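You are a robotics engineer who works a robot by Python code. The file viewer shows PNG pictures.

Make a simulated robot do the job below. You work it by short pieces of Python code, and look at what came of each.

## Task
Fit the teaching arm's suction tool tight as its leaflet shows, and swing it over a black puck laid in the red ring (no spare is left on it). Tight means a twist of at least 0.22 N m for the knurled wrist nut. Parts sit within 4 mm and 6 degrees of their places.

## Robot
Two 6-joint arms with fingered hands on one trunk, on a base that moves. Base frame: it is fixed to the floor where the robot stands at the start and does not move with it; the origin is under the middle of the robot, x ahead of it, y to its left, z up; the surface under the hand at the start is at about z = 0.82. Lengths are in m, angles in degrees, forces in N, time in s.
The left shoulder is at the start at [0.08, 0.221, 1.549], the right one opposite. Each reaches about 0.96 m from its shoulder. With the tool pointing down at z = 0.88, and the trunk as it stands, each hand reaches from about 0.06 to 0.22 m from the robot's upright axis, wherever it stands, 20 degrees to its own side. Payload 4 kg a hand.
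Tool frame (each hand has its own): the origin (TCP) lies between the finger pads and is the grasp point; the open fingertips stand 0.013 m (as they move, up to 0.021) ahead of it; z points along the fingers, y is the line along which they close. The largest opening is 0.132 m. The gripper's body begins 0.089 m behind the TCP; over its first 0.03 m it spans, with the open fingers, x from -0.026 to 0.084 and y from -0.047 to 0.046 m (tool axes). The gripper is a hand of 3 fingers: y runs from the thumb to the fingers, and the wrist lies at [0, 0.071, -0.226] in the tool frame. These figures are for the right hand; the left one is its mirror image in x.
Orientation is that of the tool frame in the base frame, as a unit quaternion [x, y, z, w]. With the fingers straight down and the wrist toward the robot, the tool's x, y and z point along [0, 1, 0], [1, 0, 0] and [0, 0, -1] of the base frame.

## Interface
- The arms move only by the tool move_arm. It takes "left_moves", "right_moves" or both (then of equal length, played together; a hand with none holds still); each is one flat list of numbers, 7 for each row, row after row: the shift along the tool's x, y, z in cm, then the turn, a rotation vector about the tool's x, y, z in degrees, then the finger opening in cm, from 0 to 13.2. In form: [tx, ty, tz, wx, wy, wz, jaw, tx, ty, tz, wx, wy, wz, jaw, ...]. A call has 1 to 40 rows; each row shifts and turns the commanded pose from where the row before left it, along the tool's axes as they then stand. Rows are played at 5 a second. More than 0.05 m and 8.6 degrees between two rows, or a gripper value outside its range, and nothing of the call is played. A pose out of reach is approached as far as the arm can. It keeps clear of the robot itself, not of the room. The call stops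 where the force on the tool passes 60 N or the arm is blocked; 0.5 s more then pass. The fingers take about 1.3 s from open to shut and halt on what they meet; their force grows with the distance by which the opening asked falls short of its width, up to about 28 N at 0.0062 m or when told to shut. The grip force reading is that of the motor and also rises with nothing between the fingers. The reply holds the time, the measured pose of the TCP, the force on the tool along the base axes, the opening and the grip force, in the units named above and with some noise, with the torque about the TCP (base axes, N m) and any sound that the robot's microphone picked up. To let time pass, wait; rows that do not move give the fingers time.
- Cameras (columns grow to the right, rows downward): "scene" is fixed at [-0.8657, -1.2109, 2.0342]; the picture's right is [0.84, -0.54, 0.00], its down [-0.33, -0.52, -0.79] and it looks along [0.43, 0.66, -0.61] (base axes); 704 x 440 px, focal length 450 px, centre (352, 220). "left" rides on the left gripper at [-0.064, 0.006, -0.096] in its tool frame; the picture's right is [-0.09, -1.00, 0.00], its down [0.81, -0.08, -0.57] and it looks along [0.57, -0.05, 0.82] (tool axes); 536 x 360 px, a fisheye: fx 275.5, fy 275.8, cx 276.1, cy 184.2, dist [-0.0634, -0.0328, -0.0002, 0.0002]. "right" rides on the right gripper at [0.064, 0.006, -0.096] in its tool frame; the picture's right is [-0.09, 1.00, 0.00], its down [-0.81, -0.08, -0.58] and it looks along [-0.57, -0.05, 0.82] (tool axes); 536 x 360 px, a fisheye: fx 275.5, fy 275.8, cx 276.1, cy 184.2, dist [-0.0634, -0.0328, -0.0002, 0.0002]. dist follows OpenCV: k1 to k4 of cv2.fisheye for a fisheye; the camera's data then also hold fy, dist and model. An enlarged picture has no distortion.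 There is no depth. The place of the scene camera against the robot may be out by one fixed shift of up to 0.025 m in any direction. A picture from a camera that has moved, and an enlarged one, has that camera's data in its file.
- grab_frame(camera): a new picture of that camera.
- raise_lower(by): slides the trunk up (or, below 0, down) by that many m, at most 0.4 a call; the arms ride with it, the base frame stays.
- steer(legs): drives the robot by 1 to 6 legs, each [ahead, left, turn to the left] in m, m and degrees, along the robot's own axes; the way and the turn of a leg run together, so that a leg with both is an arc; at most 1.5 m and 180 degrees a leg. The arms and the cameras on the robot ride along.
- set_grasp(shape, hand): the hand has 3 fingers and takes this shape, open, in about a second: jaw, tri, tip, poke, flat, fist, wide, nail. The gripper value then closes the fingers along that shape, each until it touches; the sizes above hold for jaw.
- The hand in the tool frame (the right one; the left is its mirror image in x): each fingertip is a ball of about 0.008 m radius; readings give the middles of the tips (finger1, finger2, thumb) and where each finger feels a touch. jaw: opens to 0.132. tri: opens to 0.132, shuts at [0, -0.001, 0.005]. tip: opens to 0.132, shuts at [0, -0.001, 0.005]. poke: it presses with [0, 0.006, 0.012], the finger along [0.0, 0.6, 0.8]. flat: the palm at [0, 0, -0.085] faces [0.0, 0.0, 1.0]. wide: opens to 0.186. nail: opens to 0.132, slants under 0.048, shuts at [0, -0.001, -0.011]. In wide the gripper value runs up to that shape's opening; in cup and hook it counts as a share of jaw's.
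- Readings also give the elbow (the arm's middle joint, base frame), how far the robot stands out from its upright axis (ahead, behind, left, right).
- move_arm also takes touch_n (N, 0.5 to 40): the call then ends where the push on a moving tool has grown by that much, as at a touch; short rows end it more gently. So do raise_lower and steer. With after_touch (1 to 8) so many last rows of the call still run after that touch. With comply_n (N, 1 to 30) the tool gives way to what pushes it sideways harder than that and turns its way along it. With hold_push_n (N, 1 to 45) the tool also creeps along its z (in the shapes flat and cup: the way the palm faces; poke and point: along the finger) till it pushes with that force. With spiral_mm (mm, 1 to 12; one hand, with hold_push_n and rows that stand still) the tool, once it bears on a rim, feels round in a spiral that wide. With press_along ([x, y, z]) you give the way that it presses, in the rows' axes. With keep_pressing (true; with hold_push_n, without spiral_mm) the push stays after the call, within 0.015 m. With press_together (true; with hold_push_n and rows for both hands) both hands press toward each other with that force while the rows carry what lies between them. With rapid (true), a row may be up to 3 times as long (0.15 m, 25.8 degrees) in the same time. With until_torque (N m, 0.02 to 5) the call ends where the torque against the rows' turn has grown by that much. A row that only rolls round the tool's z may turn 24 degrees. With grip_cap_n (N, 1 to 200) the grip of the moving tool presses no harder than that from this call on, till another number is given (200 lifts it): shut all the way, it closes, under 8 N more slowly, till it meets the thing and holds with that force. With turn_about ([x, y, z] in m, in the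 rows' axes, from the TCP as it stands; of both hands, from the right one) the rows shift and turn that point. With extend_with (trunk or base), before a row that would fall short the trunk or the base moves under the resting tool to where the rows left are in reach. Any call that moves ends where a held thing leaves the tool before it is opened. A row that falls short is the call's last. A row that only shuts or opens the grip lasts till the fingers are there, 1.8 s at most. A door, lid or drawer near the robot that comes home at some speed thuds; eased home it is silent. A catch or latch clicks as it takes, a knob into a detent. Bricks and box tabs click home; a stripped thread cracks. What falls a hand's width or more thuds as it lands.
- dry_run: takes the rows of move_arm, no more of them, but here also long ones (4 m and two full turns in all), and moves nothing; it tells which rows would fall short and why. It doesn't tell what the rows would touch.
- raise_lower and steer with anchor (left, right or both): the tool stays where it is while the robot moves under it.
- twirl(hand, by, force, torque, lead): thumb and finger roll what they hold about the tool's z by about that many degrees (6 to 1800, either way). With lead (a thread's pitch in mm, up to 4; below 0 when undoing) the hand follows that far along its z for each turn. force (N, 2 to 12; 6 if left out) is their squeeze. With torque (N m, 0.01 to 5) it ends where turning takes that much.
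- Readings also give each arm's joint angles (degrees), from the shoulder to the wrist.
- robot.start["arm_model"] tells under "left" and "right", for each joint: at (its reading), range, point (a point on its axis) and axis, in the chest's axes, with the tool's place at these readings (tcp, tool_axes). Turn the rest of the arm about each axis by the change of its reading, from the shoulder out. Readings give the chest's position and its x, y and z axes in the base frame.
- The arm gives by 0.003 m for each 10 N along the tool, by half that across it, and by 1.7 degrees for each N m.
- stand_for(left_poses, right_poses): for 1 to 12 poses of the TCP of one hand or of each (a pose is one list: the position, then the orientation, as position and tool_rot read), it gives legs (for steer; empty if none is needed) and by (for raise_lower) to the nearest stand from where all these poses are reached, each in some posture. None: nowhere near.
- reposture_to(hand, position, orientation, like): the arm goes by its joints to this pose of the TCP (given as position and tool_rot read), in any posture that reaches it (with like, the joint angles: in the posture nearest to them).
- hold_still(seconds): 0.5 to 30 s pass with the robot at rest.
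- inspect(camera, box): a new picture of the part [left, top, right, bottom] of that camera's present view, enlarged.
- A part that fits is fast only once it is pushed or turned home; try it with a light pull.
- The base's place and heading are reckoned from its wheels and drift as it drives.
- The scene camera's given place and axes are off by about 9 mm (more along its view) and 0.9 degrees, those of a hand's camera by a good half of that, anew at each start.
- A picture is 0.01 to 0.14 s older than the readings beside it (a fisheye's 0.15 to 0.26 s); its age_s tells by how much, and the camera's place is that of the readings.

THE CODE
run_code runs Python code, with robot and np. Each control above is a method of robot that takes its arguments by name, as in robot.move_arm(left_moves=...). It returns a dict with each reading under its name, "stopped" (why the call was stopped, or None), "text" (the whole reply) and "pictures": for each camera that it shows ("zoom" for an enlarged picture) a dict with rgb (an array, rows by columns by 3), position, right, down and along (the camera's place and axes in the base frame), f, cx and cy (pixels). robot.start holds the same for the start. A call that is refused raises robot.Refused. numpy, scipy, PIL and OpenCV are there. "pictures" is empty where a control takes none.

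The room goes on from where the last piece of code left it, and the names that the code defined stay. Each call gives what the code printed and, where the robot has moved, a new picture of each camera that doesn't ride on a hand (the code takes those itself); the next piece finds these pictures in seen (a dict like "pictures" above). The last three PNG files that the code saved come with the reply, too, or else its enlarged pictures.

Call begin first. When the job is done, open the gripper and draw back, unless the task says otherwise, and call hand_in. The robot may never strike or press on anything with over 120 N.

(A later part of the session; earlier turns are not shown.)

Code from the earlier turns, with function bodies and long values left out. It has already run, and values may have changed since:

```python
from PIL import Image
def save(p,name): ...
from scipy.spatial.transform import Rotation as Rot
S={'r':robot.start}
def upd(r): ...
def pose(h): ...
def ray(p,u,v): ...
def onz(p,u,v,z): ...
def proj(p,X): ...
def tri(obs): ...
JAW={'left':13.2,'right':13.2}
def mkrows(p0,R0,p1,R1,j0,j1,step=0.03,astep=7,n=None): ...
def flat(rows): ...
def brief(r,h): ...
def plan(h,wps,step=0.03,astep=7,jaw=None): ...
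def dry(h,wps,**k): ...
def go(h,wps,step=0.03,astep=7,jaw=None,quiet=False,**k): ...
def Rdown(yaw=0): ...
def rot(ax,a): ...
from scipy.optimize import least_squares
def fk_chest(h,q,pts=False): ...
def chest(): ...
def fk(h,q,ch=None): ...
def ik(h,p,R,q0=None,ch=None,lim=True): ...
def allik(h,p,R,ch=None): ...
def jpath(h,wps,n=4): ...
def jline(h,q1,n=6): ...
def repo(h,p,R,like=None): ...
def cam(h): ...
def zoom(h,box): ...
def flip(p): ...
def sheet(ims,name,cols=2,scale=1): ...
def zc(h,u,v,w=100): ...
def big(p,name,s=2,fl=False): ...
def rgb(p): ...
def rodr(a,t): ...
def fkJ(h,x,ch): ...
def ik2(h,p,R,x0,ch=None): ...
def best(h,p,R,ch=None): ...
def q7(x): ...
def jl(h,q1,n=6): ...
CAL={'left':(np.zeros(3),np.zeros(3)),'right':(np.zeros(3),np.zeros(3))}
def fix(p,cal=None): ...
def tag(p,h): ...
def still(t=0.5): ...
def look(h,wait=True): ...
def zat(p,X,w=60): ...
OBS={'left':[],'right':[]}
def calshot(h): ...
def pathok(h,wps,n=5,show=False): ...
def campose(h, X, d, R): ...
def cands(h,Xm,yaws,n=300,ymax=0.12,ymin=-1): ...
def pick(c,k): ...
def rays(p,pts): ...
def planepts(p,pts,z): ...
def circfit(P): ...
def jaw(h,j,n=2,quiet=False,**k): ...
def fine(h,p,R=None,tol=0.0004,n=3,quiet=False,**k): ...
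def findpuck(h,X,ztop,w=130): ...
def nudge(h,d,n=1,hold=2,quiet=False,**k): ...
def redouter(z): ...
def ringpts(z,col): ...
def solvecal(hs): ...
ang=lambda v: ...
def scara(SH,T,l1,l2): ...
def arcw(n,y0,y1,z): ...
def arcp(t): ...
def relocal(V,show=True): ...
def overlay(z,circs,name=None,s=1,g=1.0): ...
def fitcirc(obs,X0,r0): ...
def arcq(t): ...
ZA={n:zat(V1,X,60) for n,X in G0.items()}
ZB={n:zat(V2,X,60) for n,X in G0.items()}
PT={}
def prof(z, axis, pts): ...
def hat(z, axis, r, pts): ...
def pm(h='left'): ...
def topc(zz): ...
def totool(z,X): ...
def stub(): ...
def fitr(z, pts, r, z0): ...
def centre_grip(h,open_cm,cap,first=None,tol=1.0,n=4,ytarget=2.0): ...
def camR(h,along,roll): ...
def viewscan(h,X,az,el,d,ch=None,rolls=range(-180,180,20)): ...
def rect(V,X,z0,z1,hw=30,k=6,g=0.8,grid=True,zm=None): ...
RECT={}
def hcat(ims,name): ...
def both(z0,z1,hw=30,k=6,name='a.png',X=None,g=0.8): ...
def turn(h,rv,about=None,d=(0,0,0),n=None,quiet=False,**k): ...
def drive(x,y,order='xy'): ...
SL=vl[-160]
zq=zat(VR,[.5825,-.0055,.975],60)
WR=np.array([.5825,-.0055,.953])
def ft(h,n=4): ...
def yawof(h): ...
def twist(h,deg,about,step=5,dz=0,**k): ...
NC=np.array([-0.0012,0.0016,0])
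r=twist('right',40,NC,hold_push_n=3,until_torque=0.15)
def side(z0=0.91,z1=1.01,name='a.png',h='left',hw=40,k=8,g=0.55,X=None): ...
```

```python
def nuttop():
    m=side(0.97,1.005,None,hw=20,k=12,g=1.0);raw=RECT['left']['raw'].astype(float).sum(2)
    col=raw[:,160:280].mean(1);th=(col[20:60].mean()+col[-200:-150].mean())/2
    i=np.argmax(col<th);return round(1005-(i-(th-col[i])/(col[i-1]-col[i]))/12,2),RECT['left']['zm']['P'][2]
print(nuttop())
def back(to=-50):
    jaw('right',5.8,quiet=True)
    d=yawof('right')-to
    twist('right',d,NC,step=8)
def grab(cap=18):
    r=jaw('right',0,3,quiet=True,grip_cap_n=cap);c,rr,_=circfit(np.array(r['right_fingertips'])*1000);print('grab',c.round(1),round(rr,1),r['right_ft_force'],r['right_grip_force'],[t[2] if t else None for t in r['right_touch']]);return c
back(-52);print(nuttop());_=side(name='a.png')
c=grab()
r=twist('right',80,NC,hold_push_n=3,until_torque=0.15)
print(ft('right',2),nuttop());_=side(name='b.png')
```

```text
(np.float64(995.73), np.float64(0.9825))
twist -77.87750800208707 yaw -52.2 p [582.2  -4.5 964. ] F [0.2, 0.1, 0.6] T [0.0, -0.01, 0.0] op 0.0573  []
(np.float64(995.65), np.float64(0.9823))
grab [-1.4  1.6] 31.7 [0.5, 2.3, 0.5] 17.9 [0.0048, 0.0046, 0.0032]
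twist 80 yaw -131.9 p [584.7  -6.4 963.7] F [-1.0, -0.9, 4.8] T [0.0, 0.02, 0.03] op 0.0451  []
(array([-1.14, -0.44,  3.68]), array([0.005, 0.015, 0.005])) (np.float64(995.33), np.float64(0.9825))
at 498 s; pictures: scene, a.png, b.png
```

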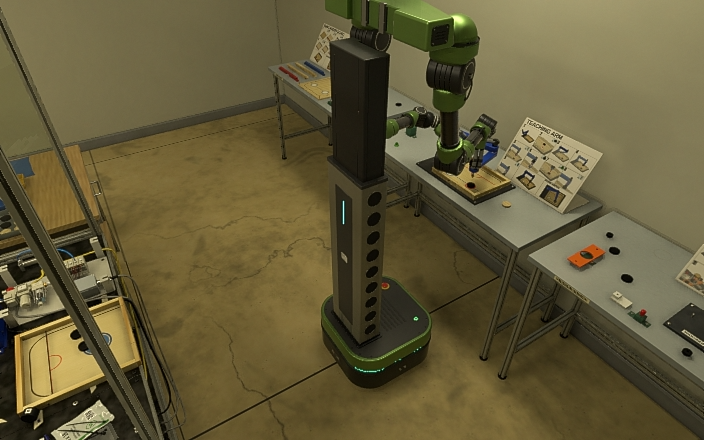

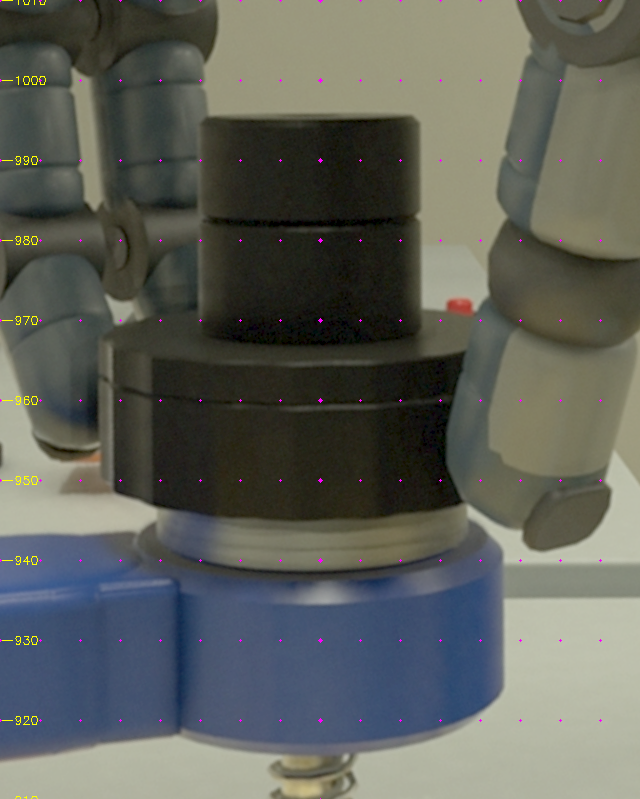

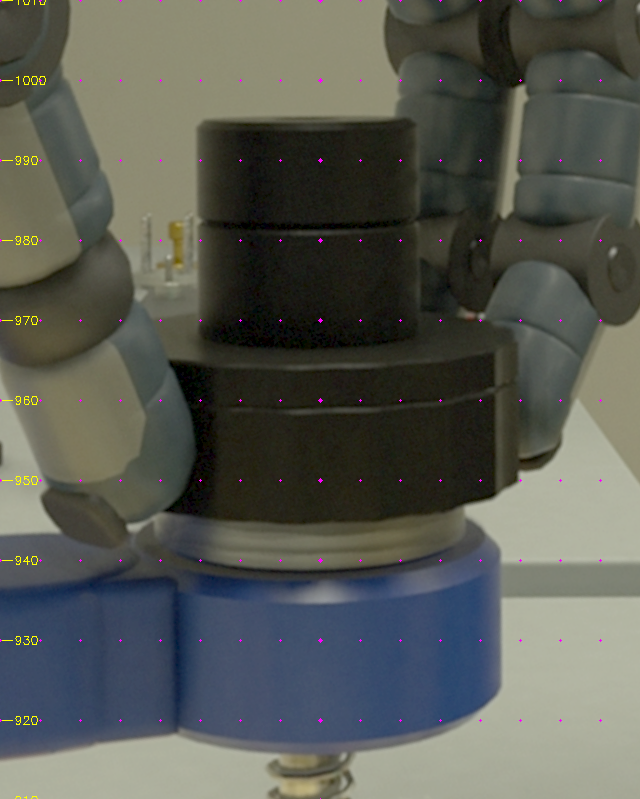

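```python
AX=np.array([.5838,-.0070])
def reset(top,to=-52):
    jaw('right',5.8,quiet=True)
    P,R=pose('right');print('centre was',((P+R@NC)*1000).round(1))
    nudge('right',[0,0,(top-28.3)-P[2]*1000],1,0,quiet=True)
    d=yawof('right')-to
    n=int(np.ceil(abs(d)/8));upd(robot.move_arm(right_moves=flat([[0,0,0,0,0,d/n,5.8]]*n),turn_about=[float(a) for a in NC]))
top=995.3;total=120
def strokes(n,ut=0.12):
    global top,total
    for i in range(n):
        reset(top)
        c=grab();y0=yawof('right')
        r=twist('right',80,NC,dz=0.3,until_torque=ut)
        total+=y0-yawof('right');top=nuttop()[0];print('  total',round(total),'top',top)
        if r['stopped']: print(ft('right',3));break
strokes(4);_=side()
```

```text
centre was [581.9  -7.5 962.3]
grab [-0.7  1.4] 31.6 [-0.7, 0.9, 0.2] 17.6 [0.0052, 0.0053, 0.0032]
twist 80 yaw -132.2 p [582.9  -6.7 966.3] F [1.8, 1.0, -0.7] T [0.03, -0.04, 0.06] op 0.0448  []
  total 200 top 994.91
centre was [579.5  -8.2 966.8]
grab [-1.   2.7] 30.9 [1.4, 0.9, 0.8] 17.7 [0.0046, 0.005, 0.0028]
twist 80 yaw -132.1 p [582.8  -6.2 965.4] F [-1.3, -0.9, 0.2] T [0.04, -0.02, 0.02] op 0.0451  []
  total 280 top 994.48
centre was [582.6  -7.  966. ]
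grab [-1.1  1.5] 31.3 [0.0, -0.4, -0.1] 18.4 [0.0046, 0.0038, 0.0035]
twist 80 yaw -131.5 p [582.7  -6.  966.4] F [2.9, -1.5, -0.3] T [0.01, -0.07, -0.01] op 0.0444  []
  total 360 top 994.09
centre was [580.4  -6.2 966.6]
grab [-0.5  1.6] 31.4 [0.4, 0.3, 0.1] 18.2 [0.005, 0.0035, 0.0039]
twist 80 yaw -132.1 p [583.3  -5.7 965.4] F [1.2, 1.0, -0.1] T [0.03, 0.0, 0.01] op 0.0449  []
  total 440 top 993.55
at 541 s; pictures: scene, a.png
```

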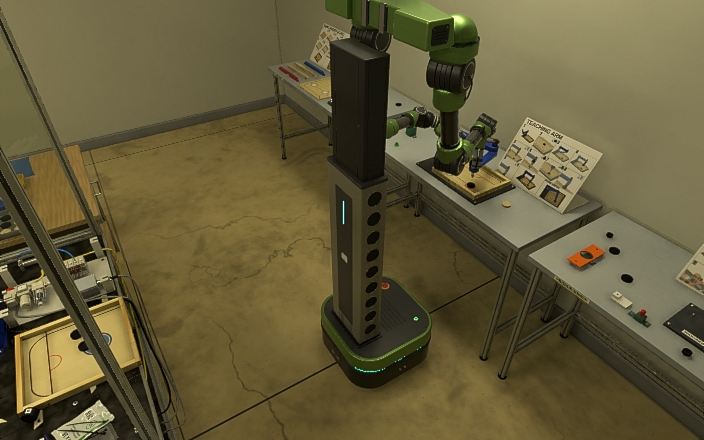

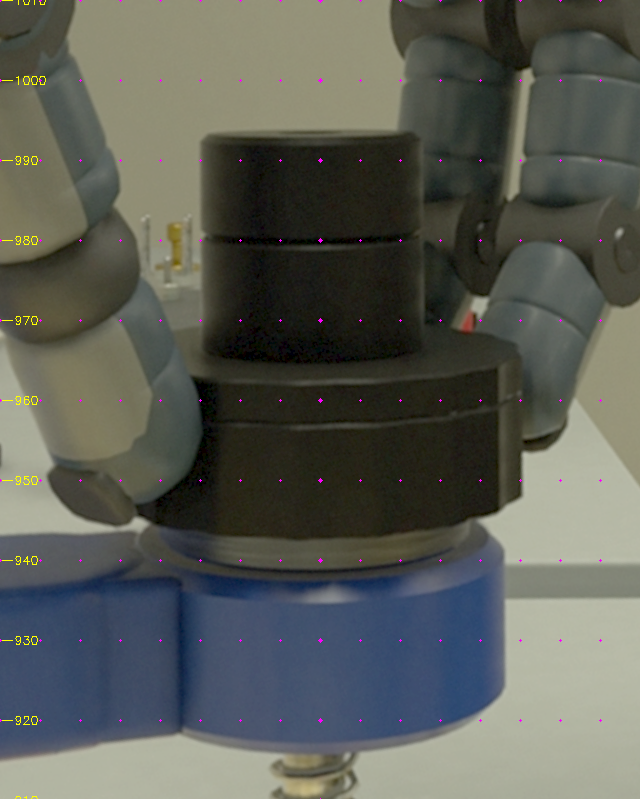

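```python
def strokes(n,ut=0.12,cap=7,step=3):
    global top,total
    for i in range(n):
        reset(top)
        c=grab(cap);y0=yawof('right');t0=top
        r=twist('right',80,NC,dz=0.4,until_torque=ut,step=step)
        total+=y0-yawof('right');top=nuttop()[0];F,T=ft('right',2);print('  total',round(total),'top',top,F,T)
        if r['stopped'] or T[2]>0.08 or t0-top<0.15: break
strokes(4);_=side()
```

```text
centre was [579.4  -7.3 965. ]
grab [-3.2  1.5] 33.0 [1.6, 0.2, -0.6] 7.2 [0.0048, 0.0052, 0.0026]
twist 80 yaw -131.8 p [583.2  -7.4 964.6] F [-1.3, -1.7, 0.0] T [-0.03, -0.01, 0.04] op 0.0449  []
  total 520 top 993.15 [-0.82 -2.25 -0.1 ] [-0.015  0.02   0.05 ]
centre was [581.2  -6.2 965.5]
grab [-1.8  0.6] 32.7 [-0.3, 0.3, 0.1] 7.3 [0.0046, 0.0038, 0.0045]
twist 80 yaw -131.5 p [583.4  -5.8 964. ] F [-2.6, -0.7, 0.0] T [-0.01, -0.01, 0.03] op 0.0448  []
  total 599 top 992.76 [-2.34 -1.05  0.14] [ 0.025 -0.055  0.04 ]
centre was [580.6  -6.8 966.8]
grab [-0.9  2.2] 32.4 [0.9, -1.5, 0.1] 7.3 [0.005, 0.0044, 0.0043]
twist 80 yaw -131.5 p [582.8  -7.4 962.2] F [-1.1, 1.4, 0.9] T [-0.01, -0.01, 0.01] op 0.0456  []
  total 679 top 992.26 [-1.34  0.88  1.06] [0.015 0.03  0.04 ]
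centre was [581.2  -8.1 961.7]
grab [-2.   1.6] 31.6 [1.3, -0.9, -0.3] 6.7 [0.0055, 0.0044, 0.0037]
twist 80 yaw -131.9 p [582.8  -6.3 964.7] F [-0.1, -2.8, -0.9] T [0.03, 0.01, 0.07] op 0.0459  []
  total 759 top 991.93 [-0.47 -2.16 -0.06] [0.035 0.005 0.06 ]
at 596 s; pictures: scene, a.png
```

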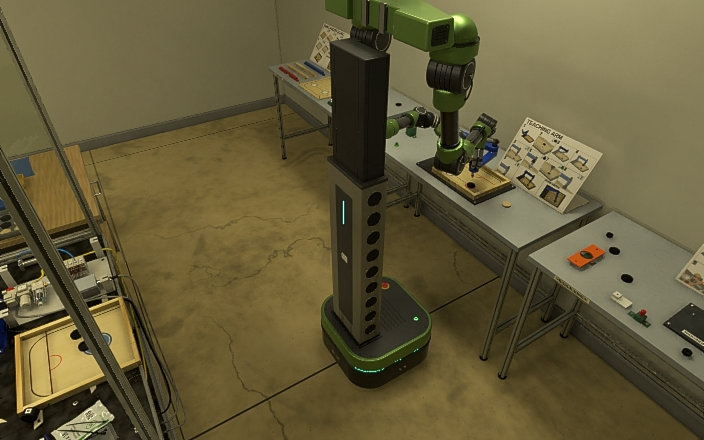

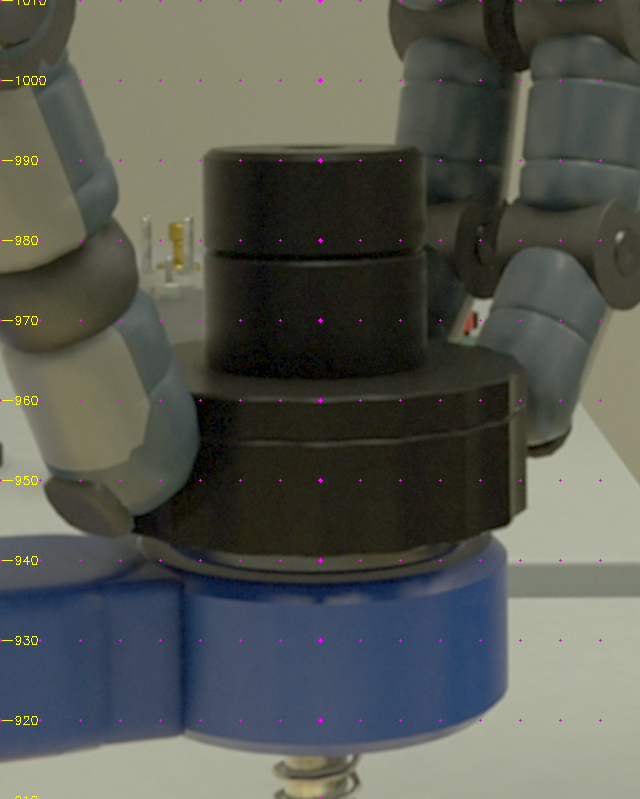

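```python
strokes(4);_=side()
```

```text
centre was [581.9  -5.5 966.3]
grab [-0.6  0.2] 32.4 [-0.2, 0.3, 0.3] 6.6 [0.0055, 0.0048, 0.0038]
twist 80 yaw -132.2 p [582.6  -7.2 962.8] F [-1.2, 1.5, -0.2] T [0.01, -0.01, 0.11] op 0.0447  []
  total 839 top 991.49 [-1.28  0.54 -0.07] [ 0.01  -0.02   0.035]
centre was [581.4  -7.8 963.9]
grab [-0.8  2.3] 32.5 [0.9, -0.9, -1.3] 7.2 [0.0047, 0.005, 0.0043]
twist 80 yaw -131.7 p [582.7  -7.  962.5] F [0.3, 2.4, 0.4] T [0.05, 0.0, 0.03] op 0.0454  []
  total 919 top 991.01 [-0.12  2.08  0.01] [0.035 0.    0.045]
centre was [581.1  -8.1 962. ]
grab [-0.5  1.9] 32.5 [0.5, -0.5, -0.7] 7.0 [0.0046, 0.0053, 0.0035]
twist 80 yaw -131.7 p [583.1  -6.6 961.4] F [-1.8, 1.0, 0.1] T [0.05, -0.03, 0.01] op 0.0452  []
  total 998 top 990.68 [-0.68  0.3   0.2 ] [ 0.02  -0.005  0.04 ]
centre was [581.4  -7.2 961.7]
grab [-2.5  1.9] 32.3 [0.9, -0.3, 0.4] 6.8 [0.0048, 0.005, 0.0037]
twist 80 yaw -131.8 p [583.1  -6.6 962.4] F [0.1, 0.4, 0.3] T [0.01, 0.0, 0.04] op 0.0454  []
  total 1078 top 990.24 [ 0.26 -0.34 -0.12] [ 0.025 -0.02   0.03 ]
at 651 s; pictures: scene, a.png
```

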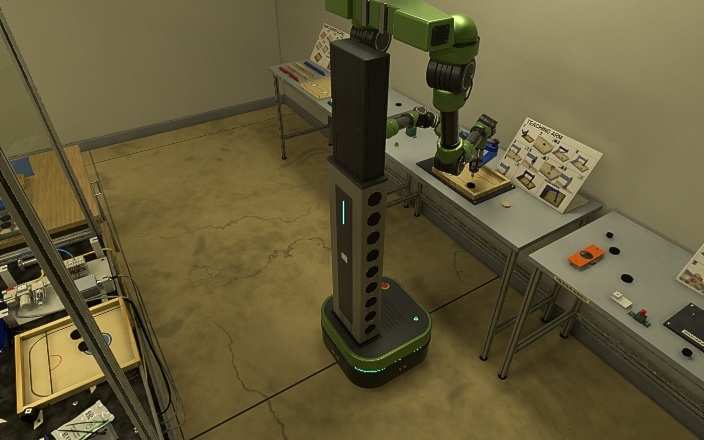

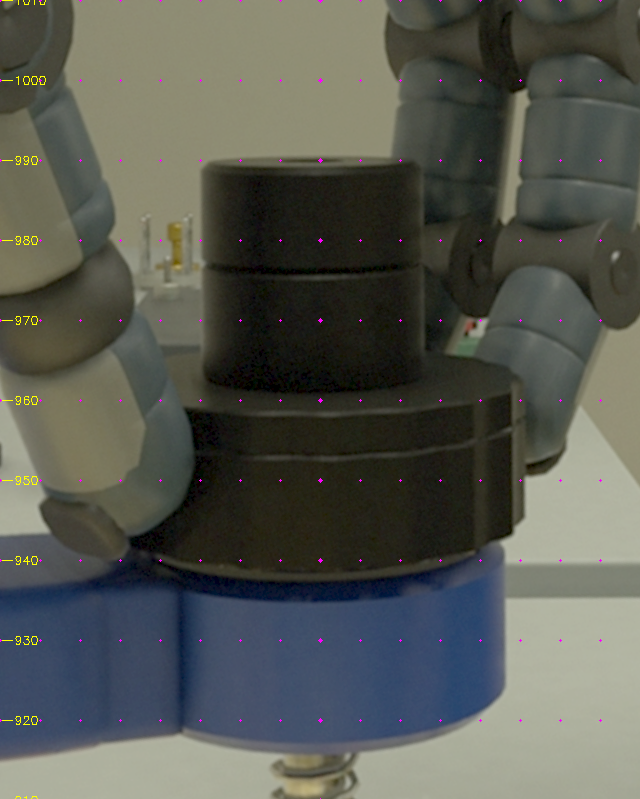

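```python
strokes(2,step=2.5);_=side()
```

```text
centre was [580.8  -7.2 962.9]
grab [-0.6  1.4] 31.9 [0.2, -0.4, 0.0] 7.4 [0.0051, 0.0048, 0.0033]
twist 80 yaw -73.4 p [580.9  -6.3 961.6] F [1.2, -0.8, -0.6] T [-0.07, -0.04, 0.11] op 0.0454 stopped in row 10 (right hand): the torque grew by the amount asked; the commanded pose is now the measured one []
  total 1100 top 1003.2 [ 0.41 -0.43  0.02] [-0.04   0.005  0.05 ]
at 664 s; pictures: scene, a.png
```

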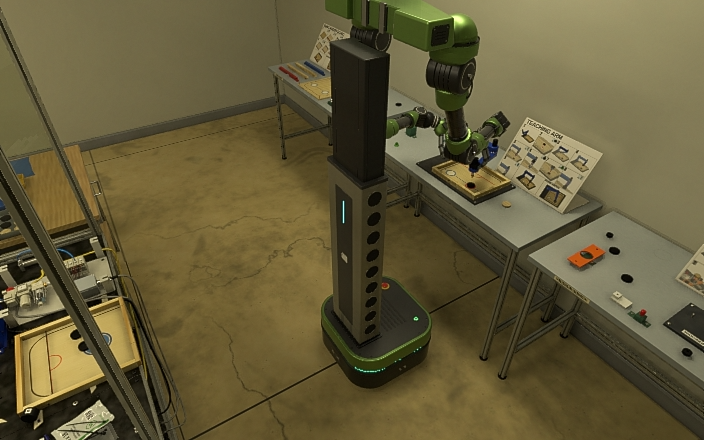

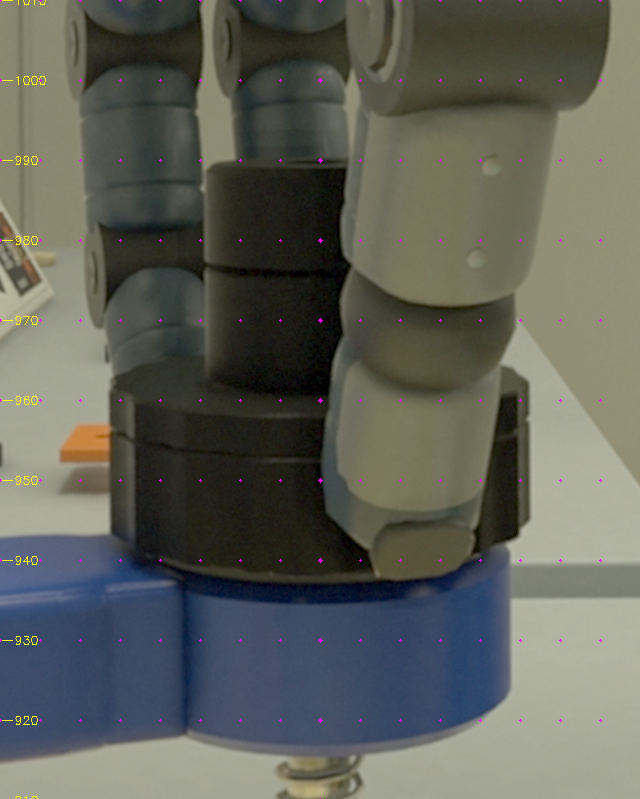

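```python
top=990.0
grab(20)
def tighten(n,stepdeg=2,lim=0.28):
    for i in range(n):
        rows=[[0,0,0,0,0,stepdeg/2,0]]*2+[[0,0,0,0,0,0,0]]*2
        r=upd(robot.move_arm(right_moves=flat(rows),turn_about=[float(a) for a in NC]))
        extra=[l for l in r['text'].split('\n') if 'sound' in l or 'hear' in l]
        F,T=ft('right',4);print(round(yawof('right'),1),F,T,extra,r['stopped'] or '')
        if T[2]>lim or extra: break
tighten(8)
```

```text
grab [-0.2  1.4] 30.8 [-1.3, 0.8, 0.0] 20.0 [0.0048, 0.0053, 0.0033]
-75.3 [-1.5   0.76  0.11] [-0.125 -0.032  0.153] [] 
-77.1 [-0.94  0.85  0.02] [-0.105 -0.038  0.158] [] 
-79.2 [ 0.04  2.53 -1.88] [-0.048 -0.025  0.162] [] 
-81.2 [ 2.13  1.32 -0.98] [-0.048 -0.052  0.178] [] 
-83.1 [ 2.14  2.06 -0.08] [-0.057 -0.05   0.175] [] 
-85.2 [ 2.18  1.56 -0.04] [-0.07  -0.015  0.202] [] 
-86.8 [1.72 2.01 0.17] [-0.045 -0.01   0.232] [] 
-89.0 [2.19 2.1  0.01] [-0.065 -0.042  0.238] []
at 689 s; pictures: scene
```

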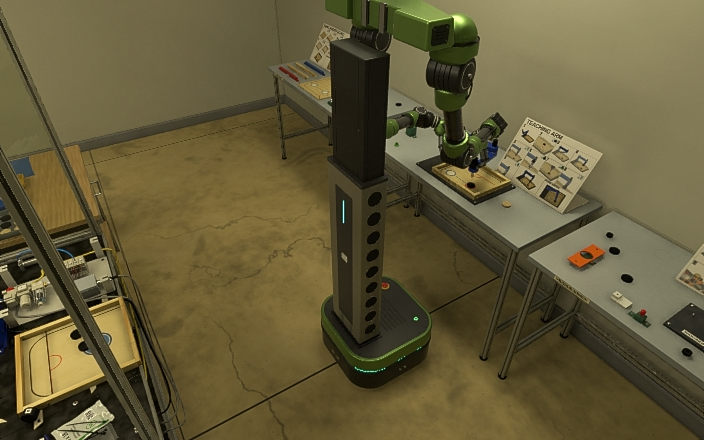

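```python
tighten(9,lim=0.305);print(ft('right',8));_=side()
```

```text
-91.3 [-1.32  0.77  0.13] [-0.073 -0.015  0.18 ] [] 
-93.0 [-1.49  0.84  0.16] [-0.048  0.003  0.21 ] [] 
-95.3 [ 0.12 -0.01 -2.99] [-0.025  0.002  0.245] [] 
-96.8 [-1.53  0.8  -0.7 ] [-0.025  0.015  0.238] [] 
-98.7 [-1.32  1.68 -2.79] [-0.015  0.012  0.252] [] 
-100.8 [-1.33  1.17 -0.69] [-0.025  0.008  0.295] [] 
-102.6 [ 1.6   1.83 -0.56] [-0.015 -0.017  0.31 ] [] 
(array([ 1.08,  2.32, -0.55]), array([-0.017, -0.008,  0.285]))
at 714 s; pictures: scene, a.png
```

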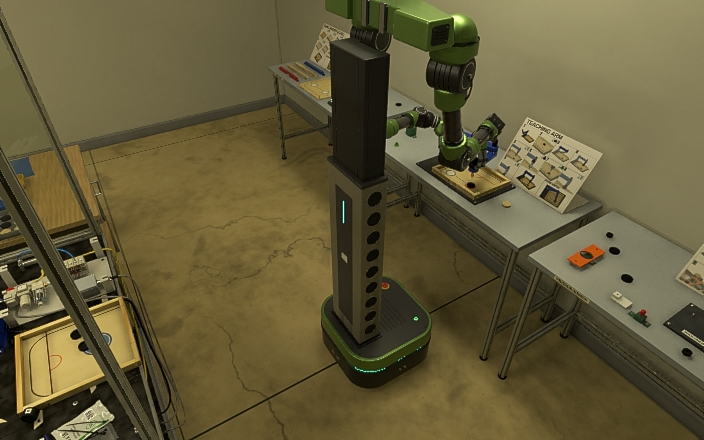

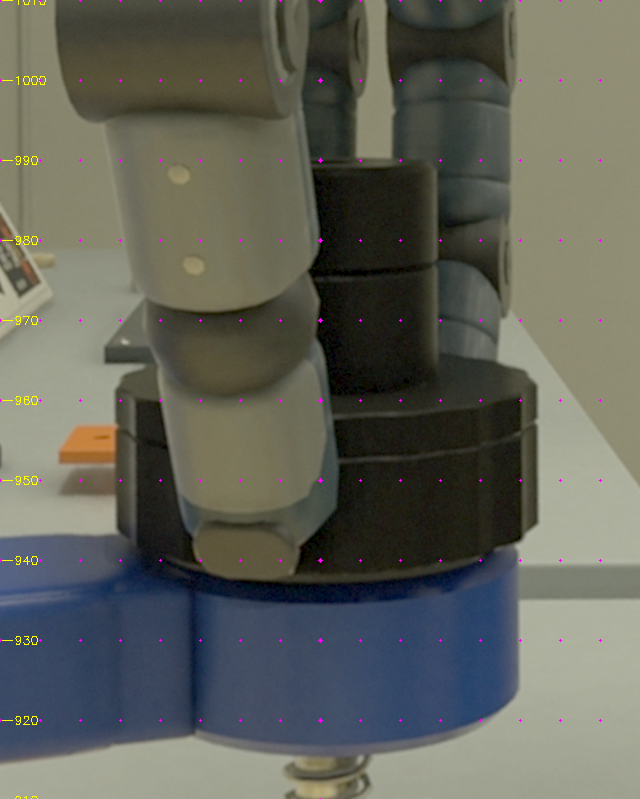

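```python
tighten(2,lim=0.34);print(ft('right',6))
jaw('right',6.2);print('zero',ft('right',6))
nudge('right',[0,0,55],6)
_=side(0.83,1.0,k=5)
```

```text
-104.9 [ 0.06  2.9  -0.26] [-0.045  0.022  0.335] [] 
-106.7 [-1.35  1.01 -0.13] [-0.042  0.015  0.32 ] [] 
(array([-1.2 ,  0.98, -0.24]), array([-0.017,  0.028,  0.33 ]))
right jaw 6.2 op 0.0615 g 0.1 tips [[0.0118, 0.0384, 0.0049], [-0.0126, 0.039, 0.005], [-0.0009, -0.0394, 0.0039]] F [-0.6, -0.4, 0.3] None
zero (array([ 0.  ,  0.  , -0.05]), array([ 0.007, -0.007, -0.012]))
right nudge [0, 0, 55] -> [ 580.6   -5.9 1017. ] F [-0.35, -0.1, 0.27] T [0.0, 0.01, -0.01] op 0.0615
at 730 s; pictures: scene, a.png
```

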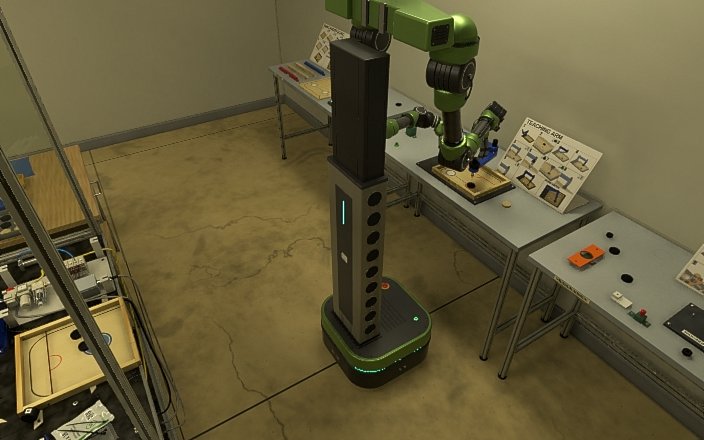

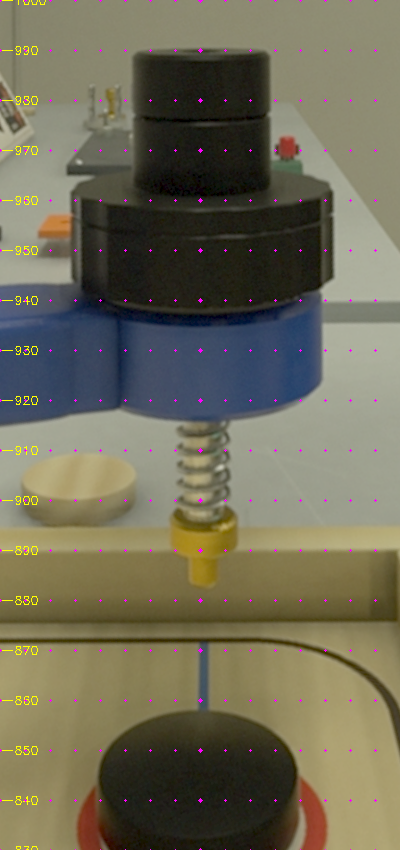

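```python
WR=np.array([.5822,-.0068,.953]);DRIFT=np.array([-.003,-.0075,0])
go('right',[([0.55,-0.2,1.04],Rdown(-115))])
def Rtilt(az,th,h='left'):
    # fingers point toward heading az, th deg from straight down, camera on the low side
    a=np.array([np.cos(np.radians(az)),np.sin(np.radians(az)),0])
    return rot(np.cross(a,[0,0,1]),th)@Rdown(az-90 if h=='left' else az+90)
print(Rtilt(0,35).round(2))
CUP=PT['cup']+DRIFT
for az in (-40,-20,0,17,40,60):
    o=[]
    for p in ([CUP[0],CUP[1],.84],[.582,-.007,.882]):
        x,m,Ps=best('left',p,Rtilt(az,35));o+=[x.round(0),round(m),Ps[4].round(2)]
    print(az,*o)
WL=[(SL[0]+[-0.04,0.10,0.06],SL[1]),([0.5,0.42,1.05],Rdown(165))];print(pathok('left',WL,show=True));go('left',WL)
x,m,_=best('left',[0.48,0.52,0.98],Rtilt(15,35));print(x,m);jl('left',x)
```

```text
right t 732.1 p [ 0.5455 -0.2014  1.0422] y [-0.424 -0.906 -0.002] z [ 0.002  0.002 -1.   ] F [0.7, -0.6, -0.7] T [-0.03, 0.01, 0.0] op 0.0614 g 0.1 J [3.6, 4.5, 0.0, 107.5, 37.2, -94.3, 119.1] STOP None
[[ 0.82  0.    0.57]
 [ 0.   -1.    0.  ]
 [ 0.57  0.   -0.82]]
-40 [ 53.  19.  46.  57. -33. 151.] 21 [0.4  0.56 1.02] [-30.   0.  78. -48. -50. -63.] 53 [0.44 0.02 1.07]
-20 [  49.   10.   58.   27.  -20. -166.] 6 [0.4  0.51 1.02] [-36.   5.  73. -53. -69. -43.] 46 [ 0.44 -0.03  1.07]
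0 [ 42.   6.  63. -32. -23. -94.] 38 [0.42 0.46 1.02] [-40.  12.  63. -51. -86. -27.] 29 [ 0.45 -0.08  1.07]
17 [ 35.   6.  63. -52. -38. -61.] 38 [0.44 0.43 1.02] [-41.  21.  51. -45. -97. -13.] 18 [ 0.48 -0.11  1.07]
40 [ 28.  11.  57. -57. -60. -37.] 32 [0.49 0.4  1.02] [-40.  41.  15. -32. -97.  13.] -99 [ 0.53 -0.14  1.07]
60 [ 24.  20.  44. -53. -76. -20.] 19 [0.54 0.39 1.02] [ -38.   48.    5.  -19. -100.   27.] -99 [ 0.55 -0.13  1.09]
[0.546 0.215 1.043] [ 30.  -4.  99.  72. -72. 142.] 30.2 30.2 wrist [0.44 0.38 1.17] elb [0.14 0.22 1.17]
[0.5  0.42 1.05] [ 38.   2. 111.  30. -86. 134.] 28.6 28.6 wrist [0.43 0.44 1.28] elb [0.17 0.24 1.17]
28.649990177517154
left t 735.8 p [0.4981 0.4209 1.0495] y [-0.965  0.263 -0.003] z [ 0.003 -0.    -1.   ] F [-0.4, 0.0, 0.2] T [0.01, -0.01, -0.03] op 0.1309 g 0.0 J [38.2, 1.7, 0.0, 111.9, 30.7, -86.7, 133.5] STOP None
[ 40.7322  -8.6177 103.9814 -30.4028 -52.8569 -92.3232] 43.01857445797202
[0.493 0.42  1.05 ] [ 0.01 -0.   -1.  ] wrist [0.42 0.44 1.28] elb [0.16 0.24 1.17]
[0.496 0.508 1.046] [ 0.1   0.49 -0.86] wrist [0.42 0.44 1.26] elb [0.15 0.23 1.17]
[0.512 0.564 1.069] [ 0.31  0.77 -0.55] wrist [0.41 0.43 1.24] elb [0.14 0.23 1.17]
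[0.535 0.576 1.088] [ 0.59  0.75 -0.29] wrist [0.4  0.43 1.22] elb [0.13 0.22 1.17]
[0.55  0.555 1.078] [ 0.82  0.51 -0.26] wrist [0.39 0.43 1.2 ] elb [0.13 0.21 1.17]
[0.535 0.527 1.034] [ 0.83  0.24 -0.5 ] wrist [0.38 0.42 1.18] elb [0.12 0.21 1.17]
[0.48 0.52 0.98] [ 0.55  0.15 -0.82] wrist [0.37 0.42 1.16] elb [0.11 0.2  1.17]
at 736 s; pictures: scene
```

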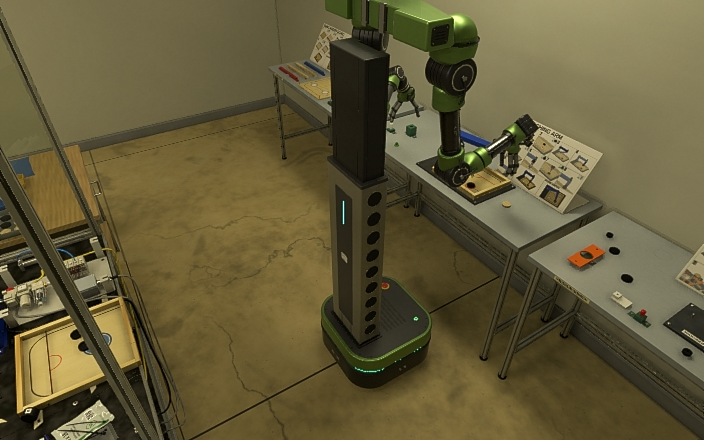

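```python
repo('left',[0.48,0.52,0.98],Rtilt(15,35),q7(x))
jaw('left',6)
V=look('left');C1=zat(V,CUP,45)
W=[([CUP[0]-.045,CUP[1]-.012,0.855],Rtilt(15,42))];print(pathok('left',W,show=True));go('left',W,step=0.02,touch_n=5)
V=look('left');C2=zat(V,CUP-[0,0,.008],70);big(V,'b.png',fl=True)
sheet([rgb(C1),rgb(C2)],'a.png',2,1.4);print(V['position'])
```

```text
left t 740.7 p [0.4804 0.5196 0.9803] y [ 0.261 -0.965  0.004] z [ 0.556  0.147 -0.818] F [0.4, 0.2, -0.5] T [0.02, -0.01, 0.0] op 0.1309 g 0.1 J [41.1, -9.2, 0.0, 104.7, -29.9, -52.7, -92.6] STOP None
left jaw 6 op 0.0594 g 0.1 tips [[-0.0117, 0.0383, 0.005], [0.0118, 0.0385, 0.0051], [0.0005, -0.0385, 0.0039]] F [-0.8, 0.6, -0.1] None
[0.501 0.523 0.855] [ 40.  -4.  75. -52. -29. -61.] 49.6 47.9 wrist [0.37 0.42 1.02] elb [0.13 0.22 1.17]
47.94670883118994
left t 748.8 p [0.5001 0.5208 0.8547] y [ 0.258 -0.966 -0.004] z [ 0.641  0.174 -0.748] F [-0.6, -0.9, 0.1] T [0.01, -0.02, 0.01] op 0.0597 g 0.2 J [40.4, -4.6, 0.0, 75.7, -51.4, -29.1, -61.8] STOP None
[0.3944 0.487  0.8788]
at 749 s; pictures: scene, b.png, a.png
```

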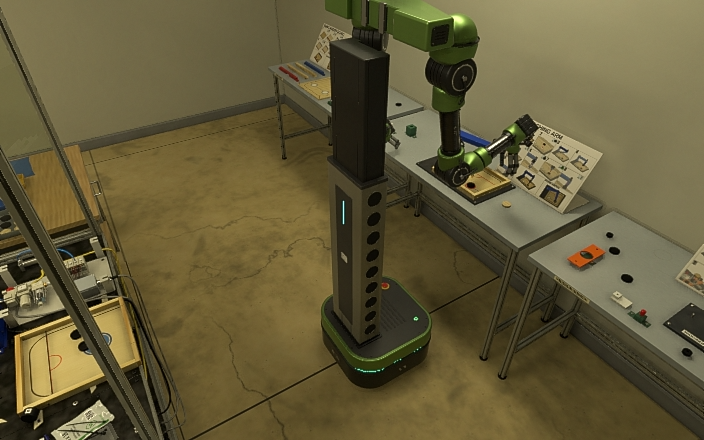

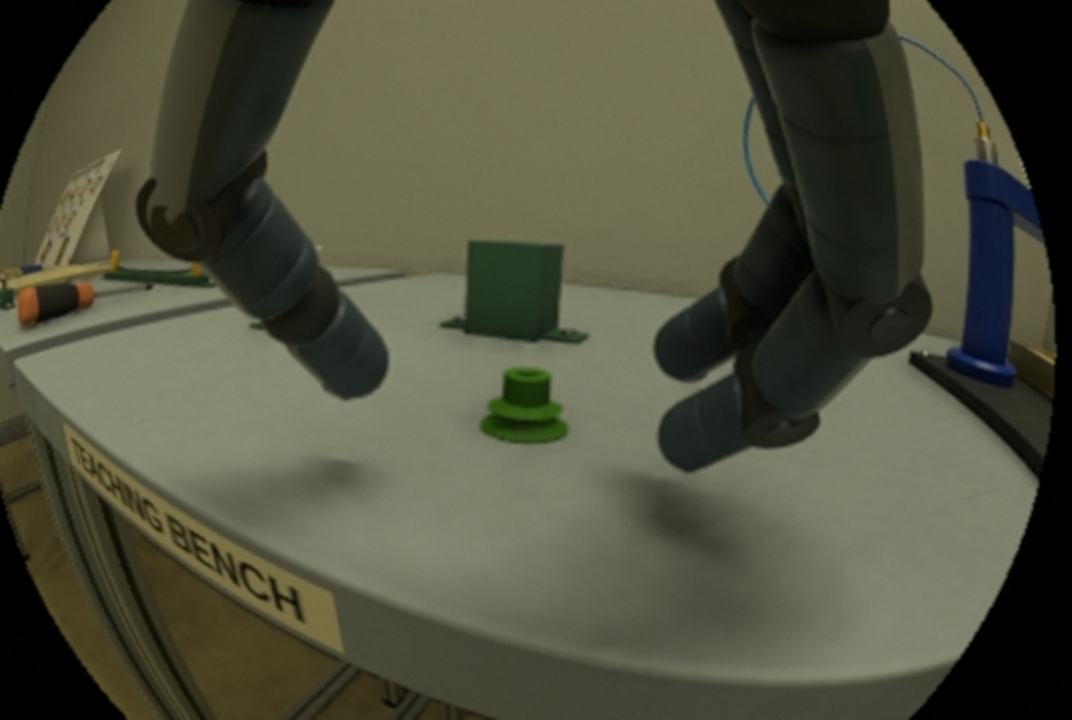

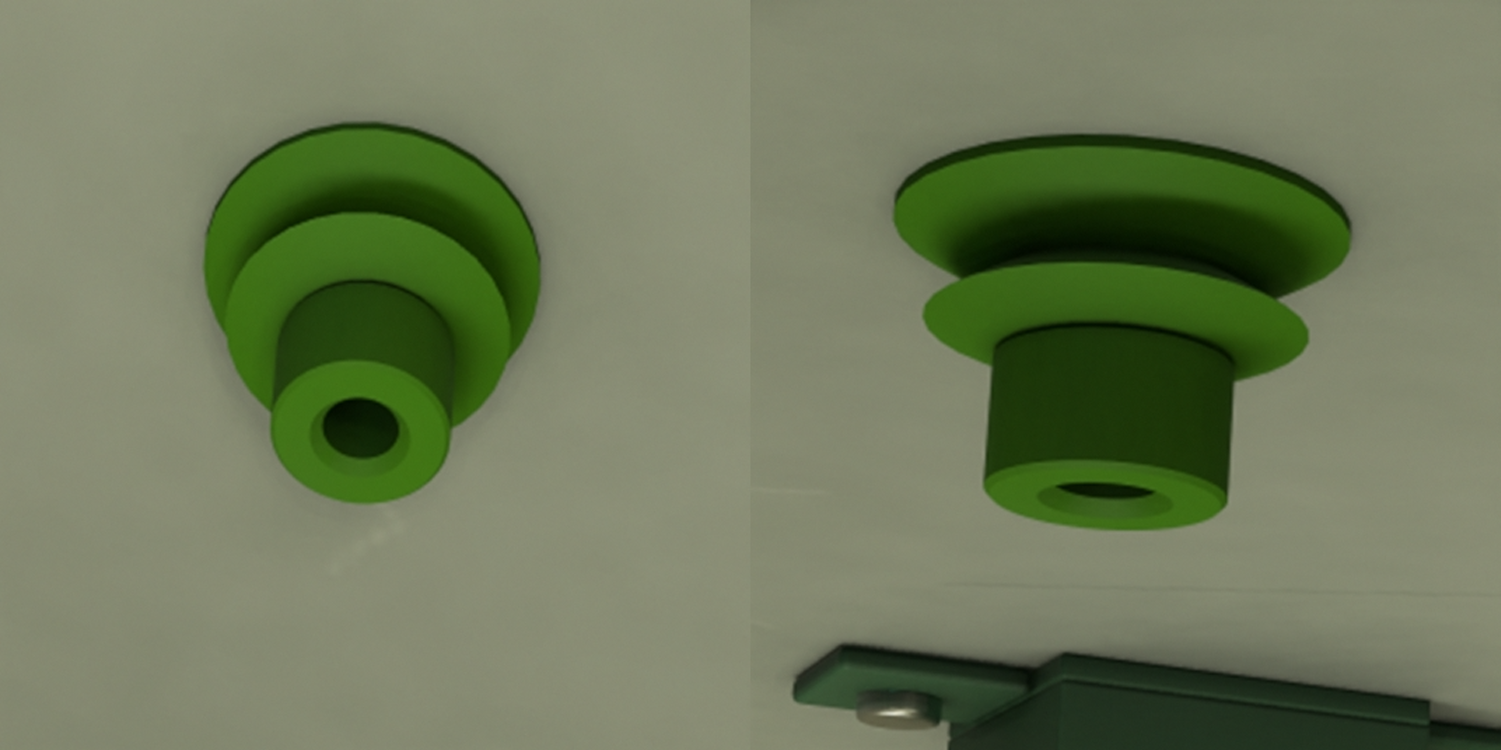

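```python
CUP,e=tri([(C1,360/1.4,433/1.4),(C2,1105/1.4-536,495/1.4)]);print(CUP,e)
m=rect(V,CUP,0.812,0.845,hw=20,k=20,g=.7);Image.fromarray(m).save('a.png')
```

```text
[0.5533 0.5359 0.8352] [0.2, 0.2]
at 749 s; pictures: a.png
```

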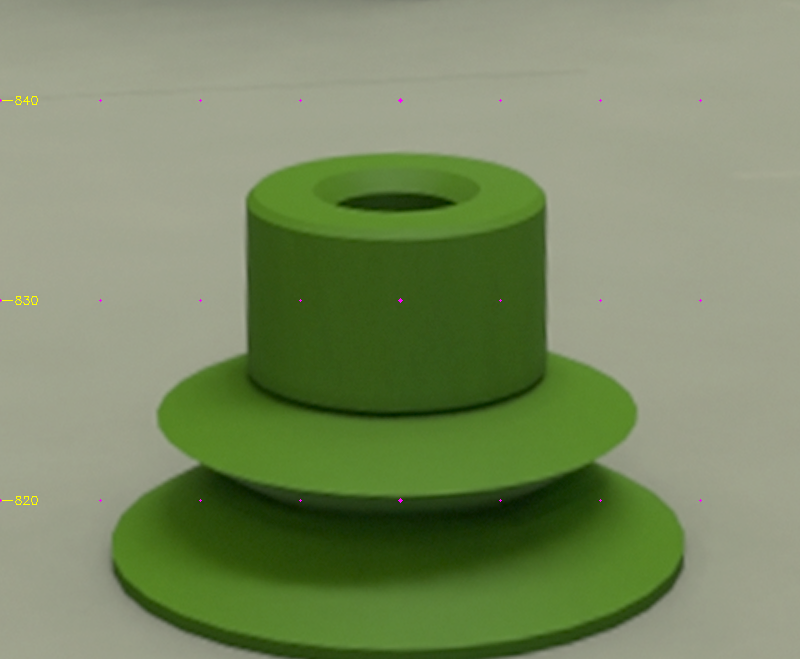

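```python
cal0=CAL['left'];c_nom=C2['R'].T@(C2['raw']['position']-C2['P']);print('nominal',c_nom)
dray=np.array([-3.79,1.78,-2.56])/1000-(c_nom+cal0[0]);draw=Rot.from_rotvec(cal0[1]).as_matrix().T@dray;draw/=np.linalg.norm(draw)
RING0={'red':np.array([585.47,2.3,835.23]),'blue':np.array([586.01,142.43,835.23])}
def f(v):
    cal=(v[:3]/1000,v[3:6]/1000);o=[]
    for z_,c,pts in OBS['left']:
        P=planepts(fix(z_,cal),pts,v[8]/1000)*1000
        o.append((np.linalg.norm(P[:,:2]-RING0[c][:2]-v[6:8],axis=1)-(25.0 if c=='red' else 20.9))/np.sqrt(40)/0.8)
    d=Rot.from_rotvec(cal[1]).as_matrix()@draw;w=np.array([-0.3,2.8,-2.9])-(c_nom+cal[0])*1000
    o.append((w-d*(w@d))/0.4);o.append([(w@d-np.linalg.norm(dray)*1000)/1.5,(v[8]-835.7)/0.7])
    return np.concatenate(o)
s=least_squares(f,np.r_[cal0[0]*1000,cal0[1]*1000,0,0,835.5]);print(s.x.round(2),2*s.cost,(f(np.r_[cal0[0]*1000,cal0[1]*1000,0,0,835.2])**2)[:-5].sum(),(s.fun**2)[:-5].sum(),s.fun[-5:])
CAL['left']=(s.x[:3]/1000,s.x[3:6]/1000)
C1=fix(C1);C2=fix(C2)
CUP,e=tri([(C1,360/1.4,433/1.4),(C2,1105/1.4-536,495/1.4)]);print(CUP,e)
print(tri([(fix(ZA['cup']),841-536,308),(fix(ZB['cup']),1356-1072,251)]))
```

```text
nominal [-0.0634  0.0058 -0.0942]
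[  0.14   0.6    0.22  -2.01   1.8   -5.38  -0.12   0.27 835.2 ] 24.9864956818205 14.85720562863569 22.12835434837887 [ 0.9253  0.3871 -0.6182  0.9796 -0.7144]
[0.5515 0.5347 0.8375] [0.0, 0.0]
(array([0.5493, 0.5418, 0.8367]), [0.0, 0.0])
at 749 s; pictures: none, as the robot has not moved
```

```python
jaw('left',4.6)
Rp_=Rtilt(20,25);a_=np.array([np.cos(np.radians(20)),np.sin(np.radians(20)),0])
W=[([0.52,0.525,0.90],Rp_),([0.63,0.56,0.95],Rp_)];print(pathok('left',W,show=True));go('left',W,step=0.02)
V=look('left');B1=zat(V,[.696,.594,.874],110)
tg=np.r_[CUP[:2],0.839]-a_*0.0031-Rp_[:,1]*0.0005
W=[(tg+[0,0,0.07],Rp_),(tg+[0,0,0.024],Rp_)];print(pathok('left',W,show=True));go('left',W,step=0.02)
V=look('left');C3=zat(V,CUP-[0,0,.008],90)
sheet([rgb(B1),overlay(C3,[(CUP,.0075),(CUP-[0,0,.0175],.014)])],'a.png',2,1.4)
```

```text
left jaw 4.6 op 0.0448 g 0.0 tips [[-0.0122, 0.0317, 0.0051], [0.012, 0.0312, 0.0063], [0.0002, -0.0311, 0.0045]] F [-0.2, 0.3, -0.3] None
[0.52  0.525 0.9  ] [ 34.   3.  81. -41. -59. -80.] 56.2 51.9 wrist [0.45 0.43 1.1 ] elb [0.17 0.24 1.17]
[0.63 0.56 0.95] [ 31.  21.  66. -41. -63. -79.] 41.1 41.1 wrist [0.56 0.46 1.15] elb [0.27 0.29 1.21]
41.131849507805356
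left t 754.2 p [0.6275 0.5618 0.9516] y [ 0.344 -0.939  0.002] z [ 0.4    0.145 -0.905] F [0.4, 0.2, 0.1] T [-0.02, 0.0, 0.01] op 0.0448 g 0.1 J [31.2, 19.5, 0.0, 68.8, -40.1, -63.1, -79.9] STOP None
[0.548 0.534 0.909] [ 33.   7.  78. -41. -60. -79.] 52.6 44.7 wrist [0.48 0.44 1.11] elb [0.2  0.26 1.18]
[0.548 0.534 0.863] [ 33.  10.  67. -45. -53. -72.] 41.9 41.9 wrist [0.48 0.44 1.07] elb [0.21 0.26 1.18]
41.91702194578539
left t 756.9 p [0.5486 0.5337 0.8643] y [ 0.344 -0.939  0.002] z [ 0.4    0.145 -0.905] F [0.6, -0.5, 0.0] T [-0.01, -0.03, 0.0] op 0.0448 g 0.2 J [33.4, 8.7, 0.0, 68.5, -44.0, -53.4, -73.1] STOP None
at 757 s; pictures: scene, a.png
```

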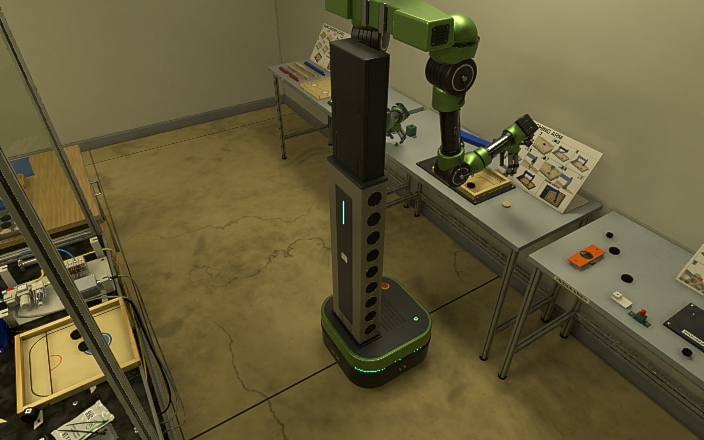

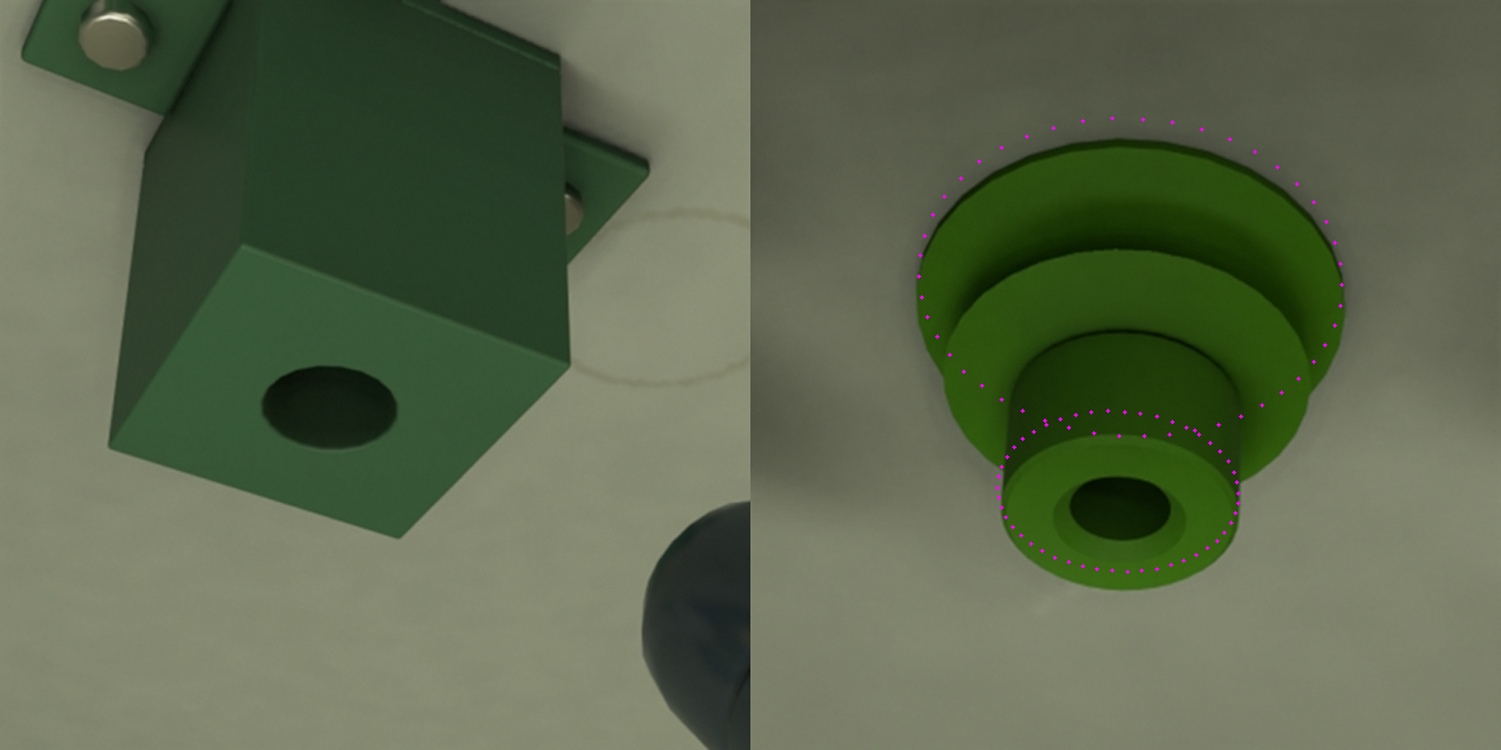

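```python
BC=planepts(B1,np.array([(243,243),(571,365),(400,539),(108,447)])/1.4,0.875);print(BC,BC.mean(0),np.linalg.norm(BC-np.roll(BC,1,0),axis=1))
CUP=onz(C3,1120/1.4-536,516/1.4,0.8385);print(CUP)
tg=np.r_[CUP[:2],0.839]-a_*0.0033-Rp_[:,1]*0.0005
go('left',[(tg+[0,0,0.008],Rp_)],step=0.005,touch_n=4)
r=nudge('left',[0,0,-11],8,touch_n=2.5)
still();nudge('left',[0,0,0.8])
V=look('left');C4=zat(V,CUP-[0,0,.008],170)
def tipsW(h):
    P,R=pose(h);return np.array([P+R@np.array(t) for t in S['r'][h+'_fingertips']])
print(tipsW('left')*1000, totool(V,onz(C4,268,268,.83))*1000)
overlay(C4,[(CUP,.0075),(CUP-[0,0,.018],.014)],'a.png',1.4)
```

```text
[[0.6775 0.5692 0.875 ]
 [0.6781 0.6121 0.875 ]
 [0.7212 0.6113 0.875 ]
 [0.7207 0.5683 0.875 ]] [0.6994 0.5902 0.875 ] [0.0432 0.0429 0.043  0.0431]
[0.5522 0.5352 0.8385]
left t 758.7 p [0.5495 0.5349 0.8462] y [ 0.338 -0.941 -0.002] z [ 0.395  0.144 -0.907] F [0.2, 0.3, 0.3] T [-0.02, 0.0, -0.02] op 0.0448 g 0.1 J [33.3, 10.4, 0.0, 63.2, -46.2, -50.9, -70.2] STOP None
left nudge [0, 0, -11] -> [548.7 535.2 839.3] F [0.2, -0.1, 0.6] T [-0.02, -0.01, 0.02] op 0.045 stopped in row 7 (left hand): the force on the tool changed by as much as was asked; the commanded pose now lies on the row's line, as far along as the tool got
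left nudge [0, 0, 0.8] -> [549.9 534.3 839.5] F [-0.36, -0.31, 0.52] T [-0.01, -0.01, -0.02] op 0.0453 
[[551.4628 502.6235 830.4478]
 [573.0724 509.5012 838.8611]
 [541.253  564.2839 835.6734]] [-4.0516  0.1401  8.7028]
at 762 s; pictures: scene, a.png
```

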